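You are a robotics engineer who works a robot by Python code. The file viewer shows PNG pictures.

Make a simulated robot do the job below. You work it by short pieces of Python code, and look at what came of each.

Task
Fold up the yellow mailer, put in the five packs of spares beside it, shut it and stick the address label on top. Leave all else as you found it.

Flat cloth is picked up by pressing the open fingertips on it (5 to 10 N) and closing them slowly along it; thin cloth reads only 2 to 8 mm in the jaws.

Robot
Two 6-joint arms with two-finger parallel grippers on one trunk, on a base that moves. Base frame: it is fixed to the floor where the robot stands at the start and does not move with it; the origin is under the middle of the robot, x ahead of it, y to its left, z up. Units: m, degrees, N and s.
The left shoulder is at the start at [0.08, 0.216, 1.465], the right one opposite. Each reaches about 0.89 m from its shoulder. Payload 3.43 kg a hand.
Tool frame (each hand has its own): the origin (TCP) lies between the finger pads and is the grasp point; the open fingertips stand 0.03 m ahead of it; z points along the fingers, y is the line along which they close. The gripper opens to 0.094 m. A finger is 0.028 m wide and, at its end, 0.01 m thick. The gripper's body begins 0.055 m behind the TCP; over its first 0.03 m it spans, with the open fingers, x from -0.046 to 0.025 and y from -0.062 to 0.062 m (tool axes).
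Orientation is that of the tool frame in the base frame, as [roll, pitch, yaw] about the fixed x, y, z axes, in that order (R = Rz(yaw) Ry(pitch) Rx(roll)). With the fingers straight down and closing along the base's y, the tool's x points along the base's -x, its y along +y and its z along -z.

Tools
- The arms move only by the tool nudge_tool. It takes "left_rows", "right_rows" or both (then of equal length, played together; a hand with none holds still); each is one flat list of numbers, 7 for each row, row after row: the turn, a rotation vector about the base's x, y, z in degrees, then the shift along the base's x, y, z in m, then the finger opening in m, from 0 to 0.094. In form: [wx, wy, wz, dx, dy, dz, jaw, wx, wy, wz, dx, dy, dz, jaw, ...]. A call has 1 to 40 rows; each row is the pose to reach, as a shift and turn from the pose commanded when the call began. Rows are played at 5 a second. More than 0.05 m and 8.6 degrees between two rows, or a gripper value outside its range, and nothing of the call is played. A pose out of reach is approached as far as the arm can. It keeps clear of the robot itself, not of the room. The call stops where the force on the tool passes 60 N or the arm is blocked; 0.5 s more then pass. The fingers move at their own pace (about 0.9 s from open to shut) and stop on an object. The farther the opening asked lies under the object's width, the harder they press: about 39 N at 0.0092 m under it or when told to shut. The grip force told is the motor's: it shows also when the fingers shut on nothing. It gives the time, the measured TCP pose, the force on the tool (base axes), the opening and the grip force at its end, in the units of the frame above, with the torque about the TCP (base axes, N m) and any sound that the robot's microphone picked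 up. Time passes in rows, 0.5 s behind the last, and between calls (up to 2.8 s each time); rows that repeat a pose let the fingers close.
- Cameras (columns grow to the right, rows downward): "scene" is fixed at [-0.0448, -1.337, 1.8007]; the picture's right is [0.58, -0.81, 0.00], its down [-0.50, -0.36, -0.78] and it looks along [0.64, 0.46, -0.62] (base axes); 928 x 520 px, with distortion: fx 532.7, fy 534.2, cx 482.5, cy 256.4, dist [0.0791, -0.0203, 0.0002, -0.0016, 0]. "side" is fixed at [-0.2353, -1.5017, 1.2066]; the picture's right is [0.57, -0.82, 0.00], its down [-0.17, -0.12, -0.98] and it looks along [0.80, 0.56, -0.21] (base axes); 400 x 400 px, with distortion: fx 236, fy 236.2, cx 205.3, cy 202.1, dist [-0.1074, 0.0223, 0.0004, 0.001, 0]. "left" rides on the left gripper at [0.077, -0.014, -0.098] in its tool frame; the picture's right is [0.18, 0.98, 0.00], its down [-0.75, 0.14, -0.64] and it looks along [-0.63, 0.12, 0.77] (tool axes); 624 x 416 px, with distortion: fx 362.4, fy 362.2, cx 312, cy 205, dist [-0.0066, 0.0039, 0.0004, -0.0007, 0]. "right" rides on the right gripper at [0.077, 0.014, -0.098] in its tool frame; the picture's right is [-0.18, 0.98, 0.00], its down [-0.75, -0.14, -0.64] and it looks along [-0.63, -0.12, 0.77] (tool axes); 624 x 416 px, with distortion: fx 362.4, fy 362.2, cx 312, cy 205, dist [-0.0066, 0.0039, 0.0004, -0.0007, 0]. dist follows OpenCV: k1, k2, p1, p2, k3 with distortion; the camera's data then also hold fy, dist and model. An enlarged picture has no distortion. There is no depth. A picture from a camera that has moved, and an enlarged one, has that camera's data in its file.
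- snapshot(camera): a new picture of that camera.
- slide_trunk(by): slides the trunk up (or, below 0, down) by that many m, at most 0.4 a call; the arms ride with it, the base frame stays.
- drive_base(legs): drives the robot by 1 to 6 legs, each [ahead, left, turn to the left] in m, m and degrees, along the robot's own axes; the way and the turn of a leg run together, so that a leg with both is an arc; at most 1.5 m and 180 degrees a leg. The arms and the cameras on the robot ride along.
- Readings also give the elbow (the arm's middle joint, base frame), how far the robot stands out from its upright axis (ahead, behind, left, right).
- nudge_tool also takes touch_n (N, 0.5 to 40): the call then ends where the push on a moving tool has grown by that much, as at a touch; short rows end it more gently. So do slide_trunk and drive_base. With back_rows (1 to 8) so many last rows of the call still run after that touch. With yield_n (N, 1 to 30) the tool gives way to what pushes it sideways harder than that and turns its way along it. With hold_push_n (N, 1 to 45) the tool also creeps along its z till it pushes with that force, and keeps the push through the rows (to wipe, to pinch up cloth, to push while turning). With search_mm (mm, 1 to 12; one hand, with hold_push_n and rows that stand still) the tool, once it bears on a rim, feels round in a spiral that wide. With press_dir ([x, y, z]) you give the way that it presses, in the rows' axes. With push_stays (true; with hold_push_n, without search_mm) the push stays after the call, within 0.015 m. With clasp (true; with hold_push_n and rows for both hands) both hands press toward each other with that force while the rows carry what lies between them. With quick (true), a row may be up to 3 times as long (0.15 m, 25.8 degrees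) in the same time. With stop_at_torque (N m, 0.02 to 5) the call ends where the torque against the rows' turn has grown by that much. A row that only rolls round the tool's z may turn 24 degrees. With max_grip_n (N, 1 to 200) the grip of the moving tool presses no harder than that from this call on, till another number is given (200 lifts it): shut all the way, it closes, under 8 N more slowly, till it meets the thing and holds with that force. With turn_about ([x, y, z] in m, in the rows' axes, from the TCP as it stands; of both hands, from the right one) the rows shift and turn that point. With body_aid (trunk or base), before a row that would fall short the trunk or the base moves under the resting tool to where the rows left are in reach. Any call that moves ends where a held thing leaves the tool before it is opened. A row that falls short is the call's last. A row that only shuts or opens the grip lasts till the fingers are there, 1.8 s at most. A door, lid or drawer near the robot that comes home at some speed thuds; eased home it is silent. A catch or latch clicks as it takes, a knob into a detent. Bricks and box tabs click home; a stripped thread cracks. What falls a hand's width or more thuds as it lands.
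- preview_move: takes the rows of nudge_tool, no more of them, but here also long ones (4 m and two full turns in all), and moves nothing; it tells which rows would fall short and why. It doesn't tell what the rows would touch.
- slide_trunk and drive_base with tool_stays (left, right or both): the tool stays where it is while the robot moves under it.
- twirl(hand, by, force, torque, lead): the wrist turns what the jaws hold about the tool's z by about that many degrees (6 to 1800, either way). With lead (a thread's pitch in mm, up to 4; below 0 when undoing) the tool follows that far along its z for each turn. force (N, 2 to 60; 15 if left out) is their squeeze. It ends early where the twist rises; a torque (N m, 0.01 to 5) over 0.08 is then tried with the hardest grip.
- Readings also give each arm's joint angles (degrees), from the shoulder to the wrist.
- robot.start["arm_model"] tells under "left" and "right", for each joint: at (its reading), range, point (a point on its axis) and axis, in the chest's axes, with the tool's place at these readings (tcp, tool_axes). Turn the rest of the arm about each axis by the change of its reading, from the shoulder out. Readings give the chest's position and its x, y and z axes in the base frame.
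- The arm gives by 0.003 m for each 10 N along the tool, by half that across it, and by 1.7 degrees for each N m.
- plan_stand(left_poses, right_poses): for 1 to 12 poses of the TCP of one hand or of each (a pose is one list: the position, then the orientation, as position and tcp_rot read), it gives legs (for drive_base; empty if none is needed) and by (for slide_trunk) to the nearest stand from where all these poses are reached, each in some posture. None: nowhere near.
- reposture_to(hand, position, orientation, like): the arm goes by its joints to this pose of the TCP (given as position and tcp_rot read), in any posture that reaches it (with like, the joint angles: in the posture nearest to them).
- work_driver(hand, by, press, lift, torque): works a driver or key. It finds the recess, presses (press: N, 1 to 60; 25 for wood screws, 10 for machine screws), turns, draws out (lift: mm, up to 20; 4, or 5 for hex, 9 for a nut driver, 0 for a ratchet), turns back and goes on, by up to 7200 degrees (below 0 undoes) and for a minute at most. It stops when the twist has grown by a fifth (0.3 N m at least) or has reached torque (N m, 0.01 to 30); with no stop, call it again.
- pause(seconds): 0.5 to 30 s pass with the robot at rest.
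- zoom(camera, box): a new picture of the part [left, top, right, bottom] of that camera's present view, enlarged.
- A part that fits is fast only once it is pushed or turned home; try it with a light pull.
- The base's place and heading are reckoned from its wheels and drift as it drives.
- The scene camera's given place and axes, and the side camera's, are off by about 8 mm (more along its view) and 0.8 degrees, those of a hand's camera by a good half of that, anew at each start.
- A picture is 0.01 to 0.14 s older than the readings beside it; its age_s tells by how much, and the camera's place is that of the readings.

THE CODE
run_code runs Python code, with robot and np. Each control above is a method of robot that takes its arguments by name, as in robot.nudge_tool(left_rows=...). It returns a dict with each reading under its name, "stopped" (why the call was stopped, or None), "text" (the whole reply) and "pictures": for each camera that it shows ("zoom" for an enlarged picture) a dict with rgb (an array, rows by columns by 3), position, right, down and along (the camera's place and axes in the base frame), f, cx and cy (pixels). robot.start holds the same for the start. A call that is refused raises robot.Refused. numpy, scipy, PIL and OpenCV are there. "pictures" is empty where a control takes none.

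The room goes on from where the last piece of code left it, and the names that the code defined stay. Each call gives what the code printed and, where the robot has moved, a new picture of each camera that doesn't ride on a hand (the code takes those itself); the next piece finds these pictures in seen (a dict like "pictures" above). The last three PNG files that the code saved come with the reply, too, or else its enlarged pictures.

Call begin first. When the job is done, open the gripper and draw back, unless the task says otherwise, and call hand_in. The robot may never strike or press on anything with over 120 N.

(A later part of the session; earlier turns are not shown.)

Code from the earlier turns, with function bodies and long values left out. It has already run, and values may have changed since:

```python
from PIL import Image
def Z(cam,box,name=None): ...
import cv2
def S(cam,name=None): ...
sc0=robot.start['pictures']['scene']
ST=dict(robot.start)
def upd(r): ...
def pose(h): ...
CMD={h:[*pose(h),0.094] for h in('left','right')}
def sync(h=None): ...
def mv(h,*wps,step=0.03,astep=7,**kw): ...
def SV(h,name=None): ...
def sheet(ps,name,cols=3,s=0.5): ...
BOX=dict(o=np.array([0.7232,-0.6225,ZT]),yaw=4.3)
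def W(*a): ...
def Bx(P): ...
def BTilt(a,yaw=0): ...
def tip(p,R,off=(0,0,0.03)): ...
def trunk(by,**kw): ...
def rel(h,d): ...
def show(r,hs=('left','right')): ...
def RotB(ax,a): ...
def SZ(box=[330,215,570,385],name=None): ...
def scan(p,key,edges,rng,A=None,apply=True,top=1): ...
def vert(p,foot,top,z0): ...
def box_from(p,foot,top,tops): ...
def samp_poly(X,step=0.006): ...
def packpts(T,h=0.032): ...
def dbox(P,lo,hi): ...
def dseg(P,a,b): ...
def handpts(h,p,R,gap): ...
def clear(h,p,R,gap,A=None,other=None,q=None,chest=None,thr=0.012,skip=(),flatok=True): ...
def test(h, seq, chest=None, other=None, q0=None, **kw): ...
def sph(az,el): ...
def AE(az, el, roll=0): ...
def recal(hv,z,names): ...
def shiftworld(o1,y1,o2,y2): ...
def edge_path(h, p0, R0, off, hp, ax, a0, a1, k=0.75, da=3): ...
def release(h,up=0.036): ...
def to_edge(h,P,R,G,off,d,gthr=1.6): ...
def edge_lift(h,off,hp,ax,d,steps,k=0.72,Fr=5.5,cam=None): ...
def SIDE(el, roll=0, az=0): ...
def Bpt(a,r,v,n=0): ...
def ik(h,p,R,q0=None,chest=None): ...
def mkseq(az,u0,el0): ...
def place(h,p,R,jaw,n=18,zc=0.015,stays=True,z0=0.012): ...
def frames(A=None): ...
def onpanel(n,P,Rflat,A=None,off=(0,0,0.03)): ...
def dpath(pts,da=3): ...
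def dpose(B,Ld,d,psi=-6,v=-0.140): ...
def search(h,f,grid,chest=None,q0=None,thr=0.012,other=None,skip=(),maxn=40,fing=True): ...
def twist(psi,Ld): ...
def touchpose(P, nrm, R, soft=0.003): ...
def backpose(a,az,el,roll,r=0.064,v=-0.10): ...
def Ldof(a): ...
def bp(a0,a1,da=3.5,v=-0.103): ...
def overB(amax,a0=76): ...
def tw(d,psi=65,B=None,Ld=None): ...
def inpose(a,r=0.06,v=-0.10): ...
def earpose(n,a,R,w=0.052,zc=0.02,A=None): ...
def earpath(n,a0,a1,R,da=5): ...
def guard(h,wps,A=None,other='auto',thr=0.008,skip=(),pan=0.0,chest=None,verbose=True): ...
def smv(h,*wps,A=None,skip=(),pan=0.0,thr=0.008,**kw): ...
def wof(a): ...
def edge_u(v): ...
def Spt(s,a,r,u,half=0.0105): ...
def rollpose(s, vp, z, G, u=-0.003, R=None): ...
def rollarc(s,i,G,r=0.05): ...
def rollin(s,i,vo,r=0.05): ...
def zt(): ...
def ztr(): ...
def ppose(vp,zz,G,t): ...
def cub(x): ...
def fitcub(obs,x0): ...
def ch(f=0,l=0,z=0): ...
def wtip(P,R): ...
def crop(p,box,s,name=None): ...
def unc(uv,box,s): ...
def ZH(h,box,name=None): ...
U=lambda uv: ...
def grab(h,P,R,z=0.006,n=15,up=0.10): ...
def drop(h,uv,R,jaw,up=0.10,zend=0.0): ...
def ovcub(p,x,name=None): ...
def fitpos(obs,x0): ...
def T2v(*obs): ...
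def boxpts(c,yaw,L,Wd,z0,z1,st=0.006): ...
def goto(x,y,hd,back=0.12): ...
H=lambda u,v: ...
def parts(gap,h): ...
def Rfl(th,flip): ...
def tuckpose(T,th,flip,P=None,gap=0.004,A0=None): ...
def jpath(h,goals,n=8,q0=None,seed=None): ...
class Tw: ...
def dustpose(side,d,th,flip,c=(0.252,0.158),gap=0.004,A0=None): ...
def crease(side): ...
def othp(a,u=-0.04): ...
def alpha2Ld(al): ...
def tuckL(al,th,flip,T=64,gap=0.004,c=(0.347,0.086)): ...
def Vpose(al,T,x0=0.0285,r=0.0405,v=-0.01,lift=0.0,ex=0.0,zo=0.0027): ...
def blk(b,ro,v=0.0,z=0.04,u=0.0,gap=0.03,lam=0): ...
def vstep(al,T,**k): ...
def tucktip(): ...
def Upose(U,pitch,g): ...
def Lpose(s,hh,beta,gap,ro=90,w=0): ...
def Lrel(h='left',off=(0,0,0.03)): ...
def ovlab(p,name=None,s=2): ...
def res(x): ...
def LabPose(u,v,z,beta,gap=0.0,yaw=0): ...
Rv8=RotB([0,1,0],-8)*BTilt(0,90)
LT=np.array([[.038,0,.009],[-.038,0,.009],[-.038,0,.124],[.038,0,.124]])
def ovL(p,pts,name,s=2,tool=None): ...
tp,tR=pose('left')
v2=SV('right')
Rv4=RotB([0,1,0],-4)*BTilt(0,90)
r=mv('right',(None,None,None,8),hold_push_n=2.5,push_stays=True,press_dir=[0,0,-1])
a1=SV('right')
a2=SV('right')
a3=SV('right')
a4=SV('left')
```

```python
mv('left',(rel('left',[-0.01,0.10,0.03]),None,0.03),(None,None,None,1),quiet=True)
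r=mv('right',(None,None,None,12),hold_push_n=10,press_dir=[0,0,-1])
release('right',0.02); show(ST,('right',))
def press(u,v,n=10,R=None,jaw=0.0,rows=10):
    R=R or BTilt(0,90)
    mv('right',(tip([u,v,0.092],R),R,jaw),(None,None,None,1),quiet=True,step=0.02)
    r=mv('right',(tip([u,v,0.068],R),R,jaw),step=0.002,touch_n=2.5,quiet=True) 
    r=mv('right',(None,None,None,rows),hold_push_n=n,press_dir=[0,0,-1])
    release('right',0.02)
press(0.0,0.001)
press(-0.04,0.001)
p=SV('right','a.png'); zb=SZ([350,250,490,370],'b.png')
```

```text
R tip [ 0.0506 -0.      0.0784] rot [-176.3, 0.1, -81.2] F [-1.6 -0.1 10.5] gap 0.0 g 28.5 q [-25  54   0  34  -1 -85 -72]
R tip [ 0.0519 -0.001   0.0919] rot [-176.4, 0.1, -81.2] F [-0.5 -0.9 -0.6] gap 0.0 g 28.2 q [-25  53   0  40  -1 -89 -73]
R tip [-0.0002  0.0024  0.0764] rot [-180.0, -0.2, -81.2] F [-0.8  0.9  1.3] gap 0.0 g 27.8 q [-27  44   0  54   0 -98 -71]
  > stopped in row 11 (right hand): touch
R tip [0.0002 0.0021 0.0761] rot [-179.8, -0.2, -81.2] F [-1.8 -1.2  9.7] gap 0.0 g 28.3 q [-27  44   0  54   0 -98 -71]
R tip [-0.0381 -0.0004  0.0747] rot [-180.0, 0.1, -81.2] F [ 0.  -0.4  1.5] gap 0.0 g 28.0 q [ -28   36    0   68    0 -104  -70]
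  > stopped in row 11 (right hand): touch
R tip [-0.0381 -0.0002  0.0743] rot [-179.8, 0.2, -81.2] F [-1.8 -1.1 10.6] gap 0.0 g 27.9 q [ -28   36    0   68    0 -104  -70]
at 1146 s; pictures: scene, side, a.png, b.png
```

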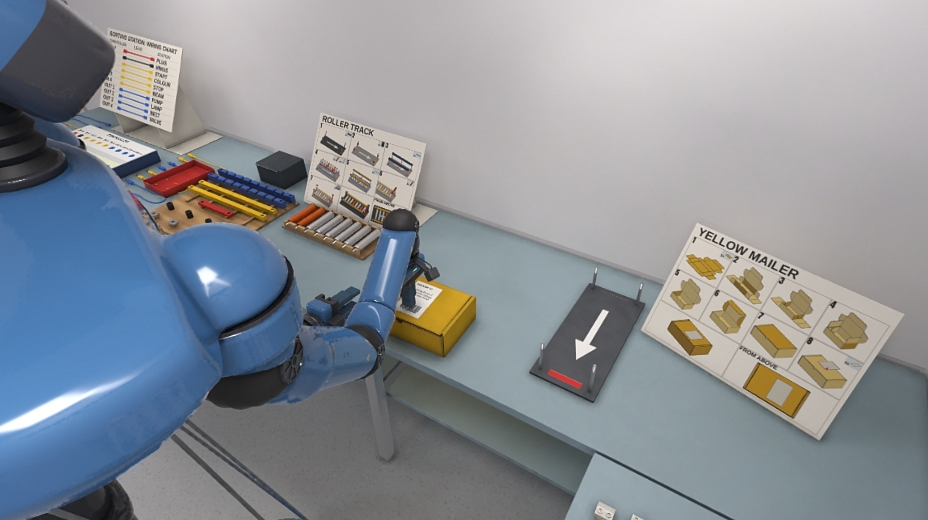

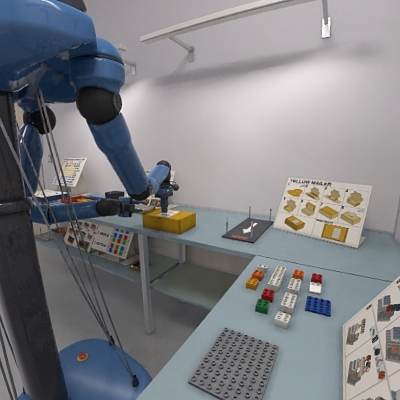

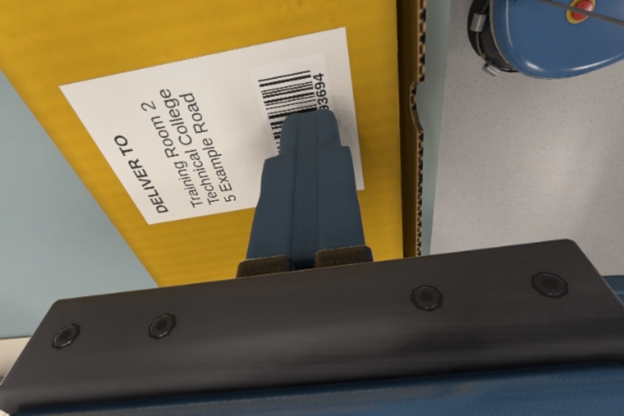

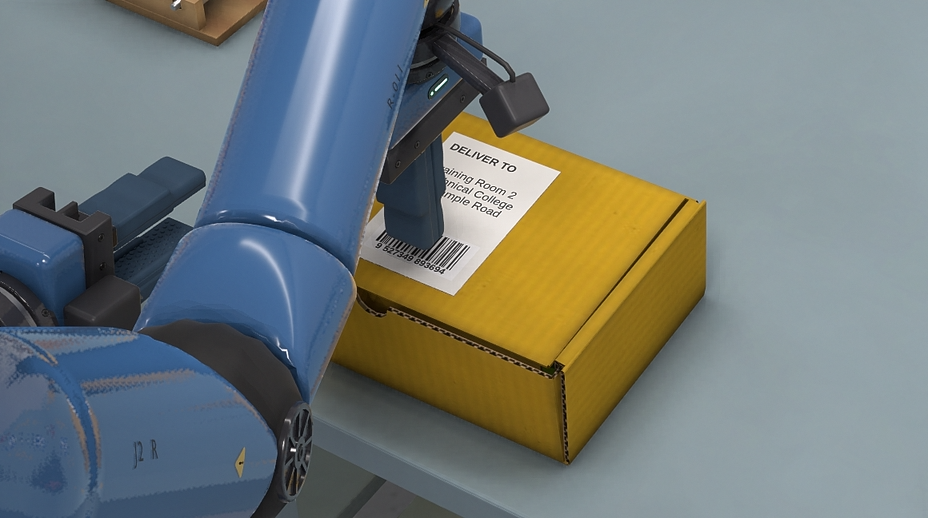

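```python
for u,v in((-0.043,0.024),(0.0,0.024),(0.045,0.024),(0.045,-0.021),(0.0,-0.021),(-0.043,-0.021)):
    press(u,v,n=12,rows=8)
z0=SZ([350,250,490,370]); c0_=SV('right')
R=BTilt(0,90)
mv('right',(tip([0.0,-0.004,0.092],R),R,0.0),(None,None,None,1),quiet=True)
z0=SZ([350,250,490,370]); c0_=SV('right')
mv('right',(tip([0.0,-0.004,0.068],R),R,0.0),step=0.002,touch_n=2.0,quiet=True)
r=mv('right',(None,None,None,3),(rel('right',[0,0.010,0]),None,None,8),hold_push_n=3,press_dir=[0,0,-1])
release('right',0.02)
mv('right',(tip([0.0,-0.004,0.092],R),R,0.0),(None,None,None,2),quiet=True)
z1=SZ([350,250,490,370]); c1_=SV('right')
sheet([z0,z1],'b.png',2,0.7); sheet([c0_,c1_],'a.png',2,1)
```

```text
R tip [-0.0434  0.0246  0.0748] rot [-179.8, -0.2, -81.2] F [ 0.7 -0.2  1.3] gap 0.0 g 27.2 q [ -30   37    0   67    0 -104  -68]
  > stopped in row 10 (right hand): touch
R tip [-0.0433  0.0247  0.0743] rot [-179.5, -0.1, -81.3] F [-1.7 -2.4 11.6] gap 0.0 g 28.5 q [ -30   37    0   67    0 -103  -68]
R tip [-0.0013  0.0253  0.0771] rot [179.9, 0.2, -81.2] F [-0.5  0.6  1.3] gap 0.0 g 28.3 q [-29  46   0  51   0 -97 -69]
  > stopped in row 10 (right hand): touch
R tip [-0.0012  0.0254  0.0767] rot [-179.8, 0.2, -81.2] F [-2.6 -2.1 12. ] gap 0.0 g 28.0 q [-29  46   0  50   0 -96 -69]
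R tip [0.0435 0.022  0.0778] rot [-179.9, 0.1, -81.2] F [ 0.4 -0.7  2.2] gap 0.0 g 28.1 q [-27  63   0  16   0 -79 -71]
  > right hand out of reach, approached as far as the arm can: row 10 (row 10: the arm is stretched; short by 0.004 m and 0.0 degrees)
  > stopped in row 10 (right hand): touch
R tip [0.0434 0.0221 0.0775] rot [-179.7, 0.2, -81.1] F [-0.1  0.4  9.5] gap 0.0 g 28.0 q [-27  63   0  16   0 -79 -71]
  > right hand out of reach, approached as far as the arm can: row 2 (row 2: the arm is stretched; short by 0.0 m and 0.0 degrees)
R tip [ 0.0435 -0.0222  0.0771] rot [179.7, -0.4, -81.2] F [-0.6  0.6  0.8] gap 0.0 g 28.6 q [-24  55   0  33   0 -88 -74]
  > stopped in row 9 (right hand): touch
R tip [ 0.0444 -0.0225  0.077 ] rot [180.0, -0.2, -81.1] F [-3.9 -2.3 10.5] gap 0.0 g 27.2 q [-23  56   0  31   0 -87 -75]
R tip [-0.0003 -0.0206  0.0762] rot [-179.9, 0.2, -80.7] F [-0.1  0.9  0.3] gap 0.0 g 28.4 q [-24  42   0  57   0 -99 -74]
  > stopped in row 10 (right hand): touch
R tip [-0.0003 -0.0205  0.0758] rot [-179.5, 0.2, -80.7] F [-1.8 -0.4 11.5] gap 0.0 g 28.0 q [-24  42   0  57   0 -99 -74]
R tip [-0.0442 -0.0206  0.0754] rot [179.9, 0.0, -81.2] F [ 0.  -1.1  1.5] gap 0.0 g 27.6 q [ -26   34    0   72    0 -106  -72]
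  > stopped in row 12 (right hand): touch
R tip [-0.0449 -0.019   0.0733] rot [179.9, 0.1, -81.1] F [-2.2 -1.1 10.9] gap 0.0 g 27.7 q [ -26   34    0   71    0 -105  -72]
R tip [ 0.0005 -0.0019  0.077 ] rot [-179.9, -0.3, -81.7] F [0.6 0.3 0.4] gap 0.0 g 27.7 q [-26  44   0  54   0 -98 -71]
  > stopped in row 10 (right hand): touch
R tip [-0.0003  0.0058  0.0763] rot [179.9, -0.4, -81.5] F [ 0.3 -1.4  3.3] gap 0.0 g 27.8 q [-27  44   0  53   0 -98 -70]
at 1191 s; pictures: scene, side, b.png, a.png
```

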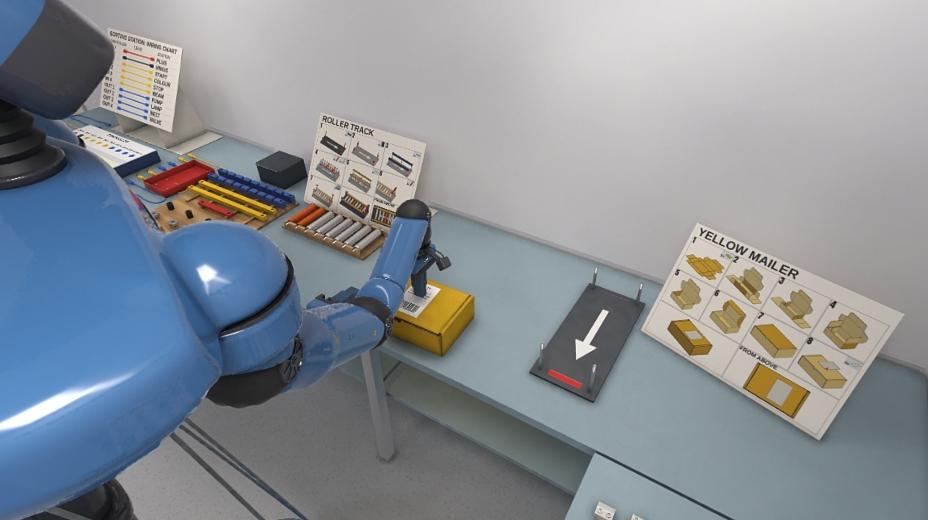

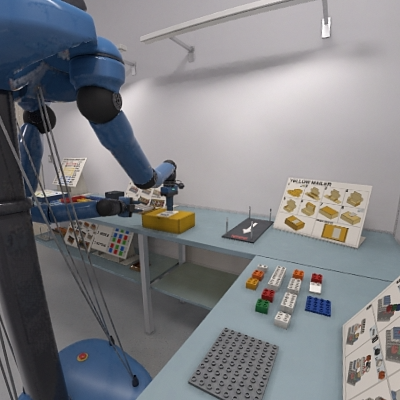

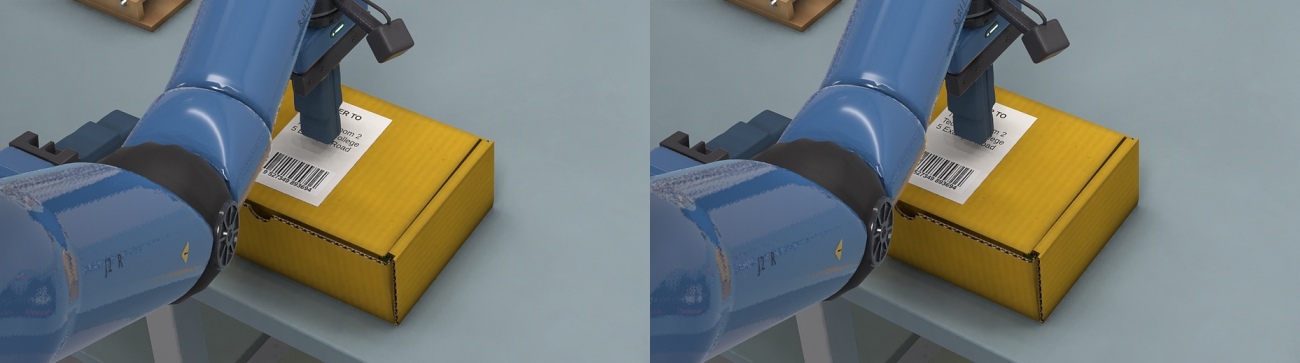

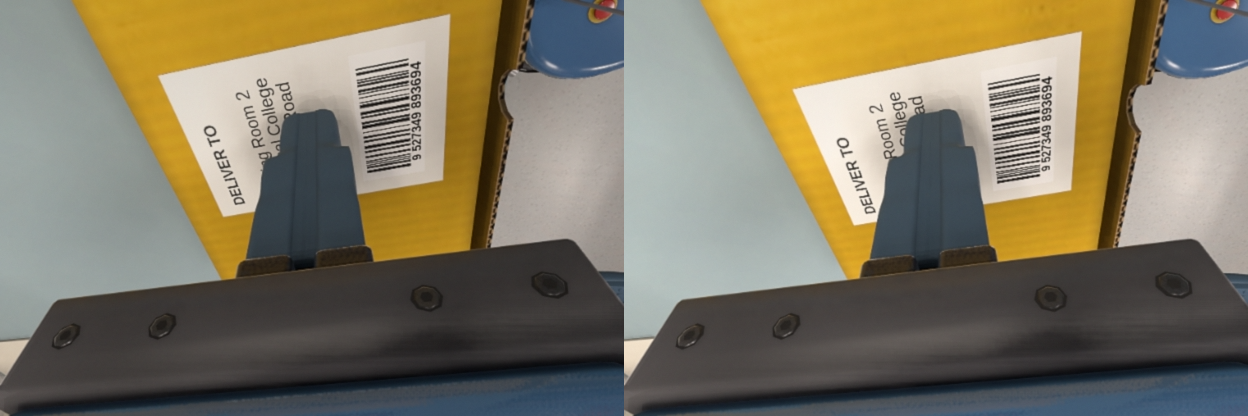

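```python
BOX['o']=W([-0.002,0.006,0])
R=BTilt(0,90)
mv('right',(tip([0.0,-0.058,0.092],R),R,0.0),(None,None,None,2),quiet=True)
c0_=SV('right'); z0=SZ([350,250,490,370])
mv('right',(tip([0.0,-0.058,0.068],R),R,0.0),step=0.0015,touch_n=1.8)
mv('right',(None,None,None,4),hold_push_n=1.2,press_dir=[0,0,-1])
for i in range(4):
    r=mv('right',(rel('right',[0,0.0045,0]),None,None,4),hold_push_n=1.2,press_dir=[0,0,-1])
release('right',0.02)
mv('right',(tip([0.0,-0.058,0.092],R),R,0.0),(None,None,None,2),quiet=True)
z1=SZ([350,250,490,370]); c1_=SV('right')
sheet([z0,z1],'b.png',2,0.7); sheet([c0_,c1_],'a.png',2,1)
```

```text
R tip [ 0.0003 -0.0585  0.0754] rot [179.8, 0.1, -81.1] F [-0.1 -0.2  0.3] gap 0.0 g 27.6 q [ -22   40    0   60    0 -101  -76]
  > stopped in row 13 (right hand): touch
R tip [ 0.0009 -0.0576  0.0742] rot [179.8, 0.0, -81.1] F [-0.7 -0.9  1.9] gap 0.0 g 27.4 q [ -22   40    0   60    0 -101  -76]
R tip [ 0.002  -0.0544  0.0758] rot [179.8, 0.0, -81.1] F [ 0.4 -1.5  0.5] gap 0.0 g 28.4 q [ -22   41    0   60    0 -101  -76]
R tip [ 0.0023 -0.0486  0.0759] rot [179.8, 0.0, -81.1] F [-0.3 -1.5  1. ] gap 0.0 g 28.5 q [ -22   41    0   59    0 -100  -76]
R tip [ 0.0004 -0.0436  0.0769] rot [-179.9, 0.2, -81.1] F [-1.  -1.9  1.4] gap 0.0 g 27.6 q [ -23   41    0   59    0 -100  -75]
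R tip [ 0.0018 -0.0398  0.0764] rot [180.0, 0.2, -81.1] F [-0.6 -0.6  0. ] gap 0.0 g 28.5 q [ -23   42    0   58    0 -100  -75]
at 1203 s; pictures: scene, side, b.png, a.png
```

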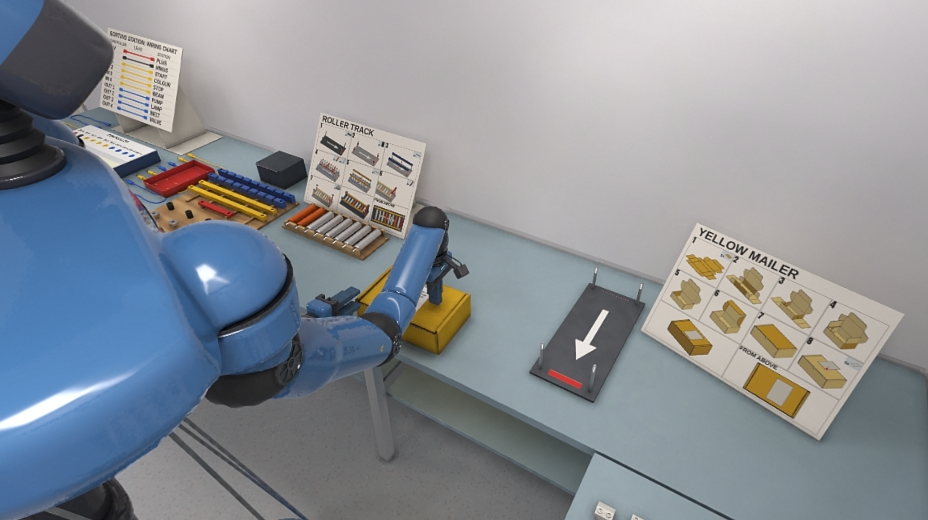

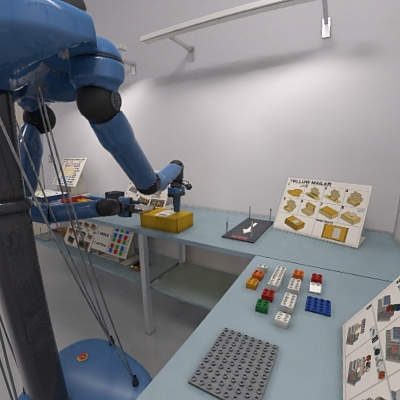

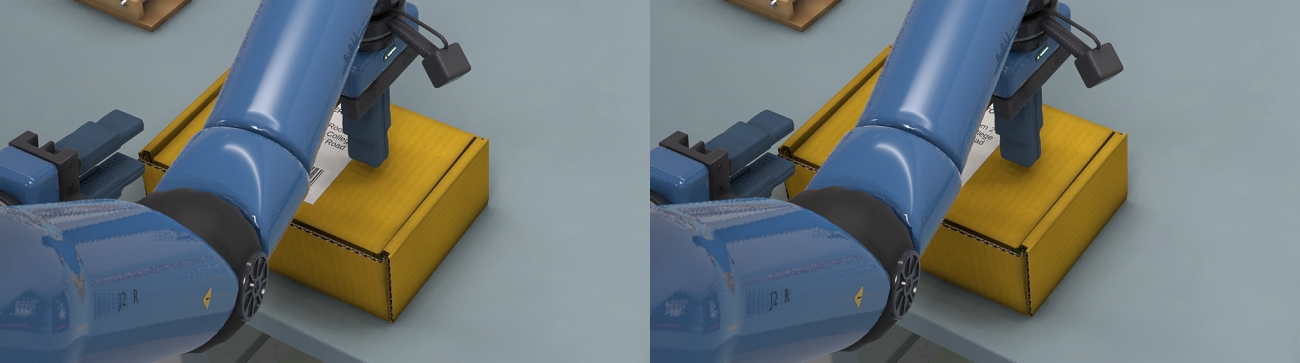

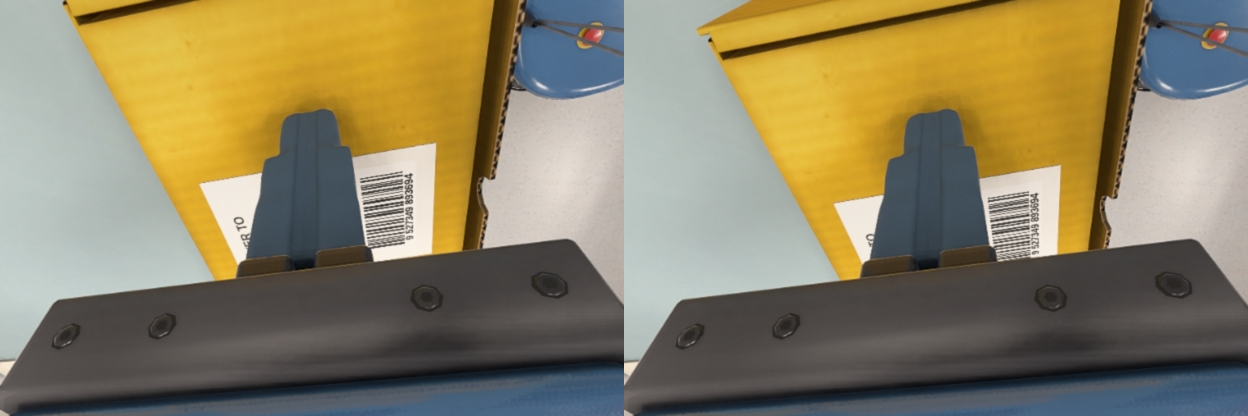

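```python
BOX['o']=W([0.0,0.014,0])
mv('right',(tip([0.0,0.0,0.092],R),R,0.0),(None,None,None,2),quiet=True)
c0_=SV('right'); z0=SZ([350,250,490,370])
mv('right',(tip([0.0,0.0,0.068],R),R,0.0),step=0.0015,touch_n=1.8)
mv('right',(None,None,None,4),hold_push_n=1.2,press_dir=[0,0,-1])
for i in range(4):
    r=mv('right',(rel('right',[0,-0.0045,0]),None,None,4),hold_push_n=1.2,press_dir=[0,0,-1])
release('right',0.02)
mv('right',(tip([0.0,-0.016,0.092],R),R,0.0),(None,None,None,2),quiet=True)
z1=SZ([350,250,490,370]); c1_=SV('right')
sheet([z0,z1],'b.png',2,0.7); sheet([c0_,c1_],'a.png',2,1)
```

```text
R tip [ 0.0016 -0.0005  0.0767] rot [180.0, 0.1, -81.1] F [ 0.6 -0.5  0.6] gap 0.0 g 27.8 q [-28  45   0  52   0 -97 -70]
  > stopped in row 13 (right hand): touch
R tip [ 0.0016 -0.0005  0.0767] rot [180.0, 0.1, -81.1] F [ 0.8 -0.1  1.1] gap 0.0 g 28.4 q [-28  45   0  52   0 -97 -70]
R tip [ 0.0006 -0.0037  0.0764] rot [180.0, 0.2, -81.1] F [-0.5  1.8  0.9] gap 0.0 g 28.2 q [-28  45   0  52   0 -97 -70]
R tip [ 0.0008 -0.0088  0.076 ] rot [180.0, 0.2, -81.1] F [-0.3  0.  -0.3] gap 0.0 g 28.5 q [-28  44   0  53   0 -98 -71]
R tip [ 0.0007 -0.0138  0.0772] rot [180.0, 0.2, -81.1] F [0.4 0.5 0.4] gap 0.0 g 28.2 q [-27  44   0  54   0 -98 -71]
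R tip [ 0.     -0.0182  0.0755] rot [-179.9, 0.2, -81.1] F [-1.1  1.7  1.8] gap 0.0 g 28.1 q [-27  44   0  55   0 -98 -71]
at 1214 s; pictures: scene, side, b.png, a.png
```

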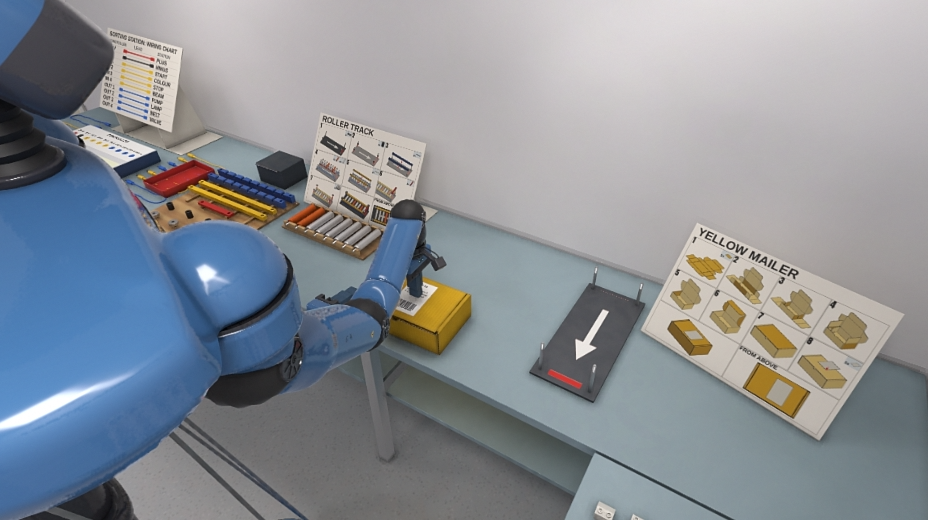

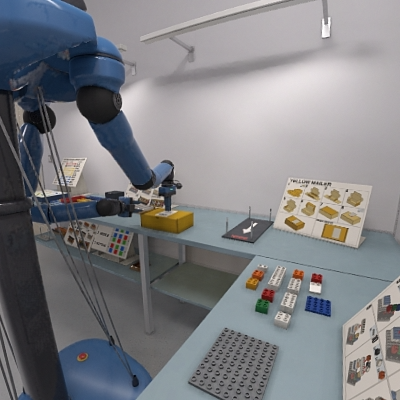

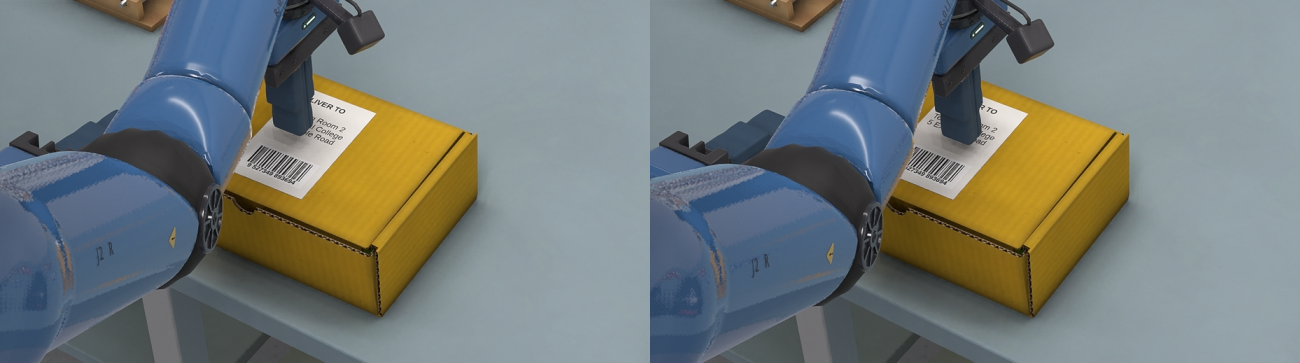

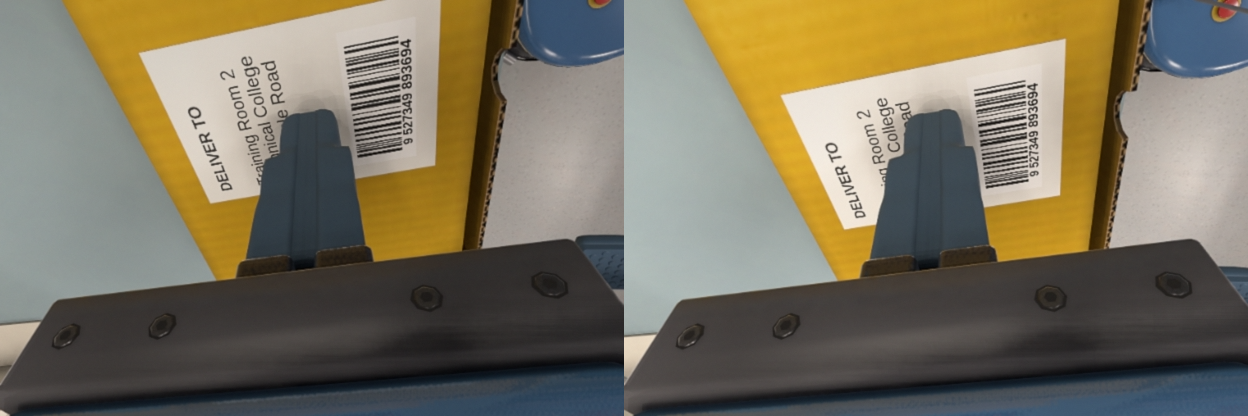

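```python
press(0.0,0.0,n=12,rows=8)
smv('right',(tip([-0.01,-0.02,0.15],Rv8),Rv8,0.06),(tip([-0.03,-0.2,0.19],BTilt(25,30)),BTilt(25,30),0.094),(tip([-0.08,-0.25,0.22],BTilt(40)),BTilt(40),0.094),(None,None,None,1))
mv('left',(tip([-0.12,0.2,0.19],CMD['left'][1]),None,0.094),(None,None,None,2))
trunk(0.11)
r=upd(robot.drive_base(legs=[[-0.25,0,0],[0,0.45,0]])); sync(); print(r['stopped'],r['robot x, y, heading'])
r=upd(robot.pause(seconds=10))
fin=S('scene'); zf=SZ([340,245,500,375],'b.png'); 
d=np.abs(cv2.GaussianBlur(fin['rgb'],(0,0),1).astype(int)-cv2.GaussianBlur(sc0['rgb'],(0,0),1).astype(int)).max(2)
Image.fromarray(np.clip(d*4,0,255).astype(np.uint8)).save('a.png')
Z('side',[130,195,205,245],'c.png');
```

```text
R tip [0.0009 0.0013 0.0759] rot [-179.9, -0.4, -81.1] F [-1.1 -0.1  0.3] gap 0.0 g 27.6 q [-29  45   0  52   0 -97 -70]
  > stopped in row 9 (right hand): touch
R tip [0.0009 0.0015 0.0756] rot [-179.7, -0.2, -81.1] F [-3.5 -1.8 12.2] gap 0.0 g 27.7 q [-29  45   0  51   0 -96 -70]
R tip [-0.0814 -0.249   0.223 ] rot [179.7, 40.2, -171.2] F [-0.4 -0.3  0.7] gap 0.0941 g 0.1 q [ -1   9   0 129   5 -99  -5]
L tip [-0.12    0.1962  0.1933] rot [99.9, 0.0, 98.9] F [ 1.6  0.5 -0.3] gap 0.0941 g 0.2 q [  0 -33   0 133 -21 -21 -69]
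chest [0.0689, -0.6711, 1.4477]
None [-0.1927, -0.2323, 2.0]
at 1243 s; pictures: scene, side, b.png, a.png, c.png
```

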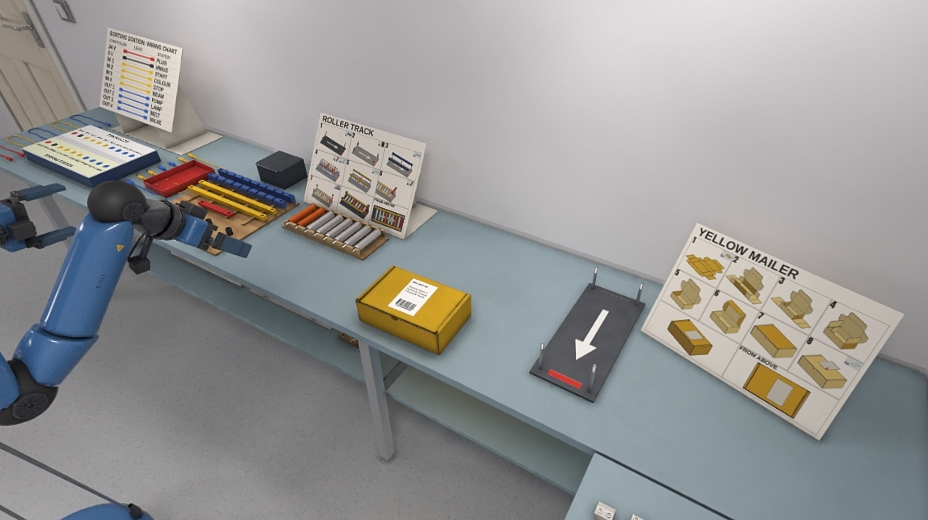

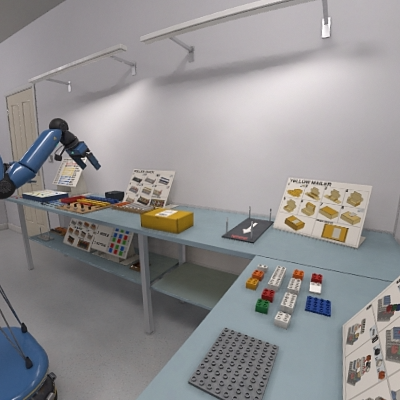

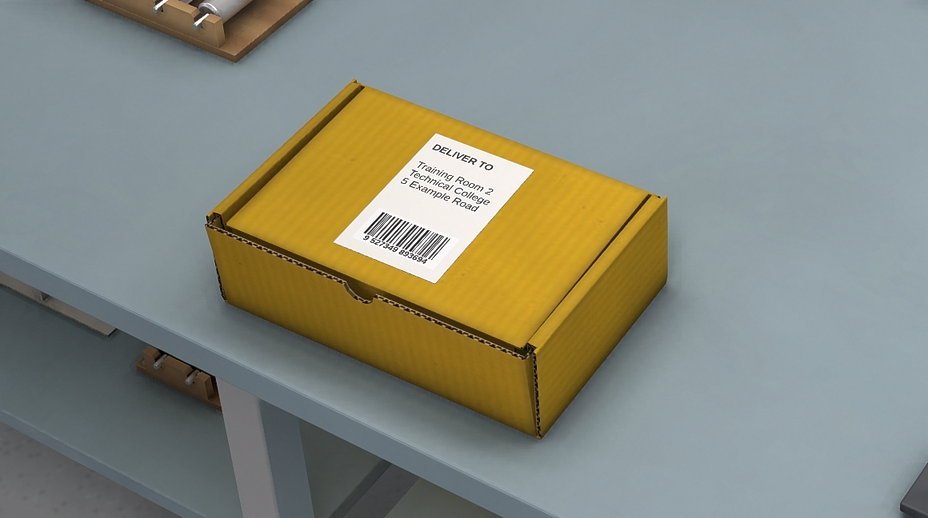

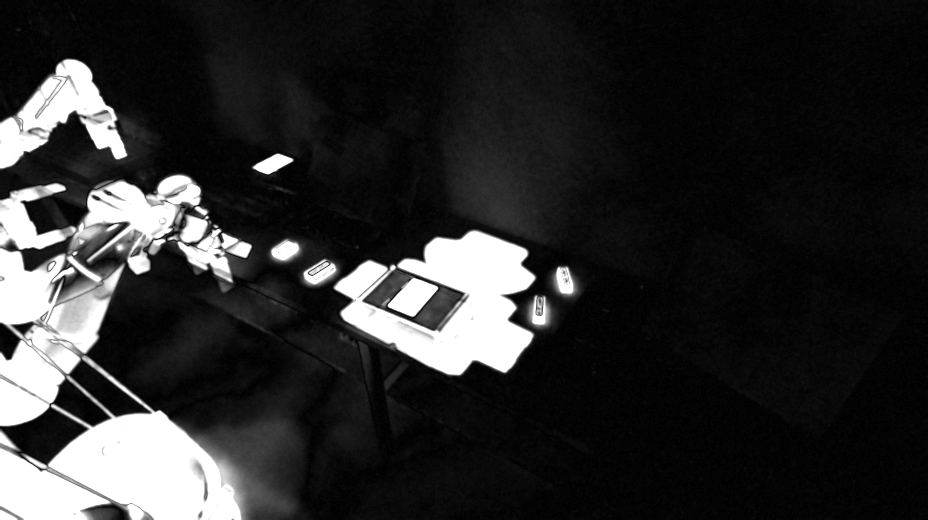

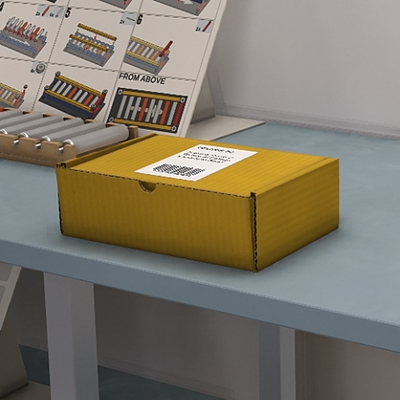

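Request:
hand_in()

```text
Handed in.
```

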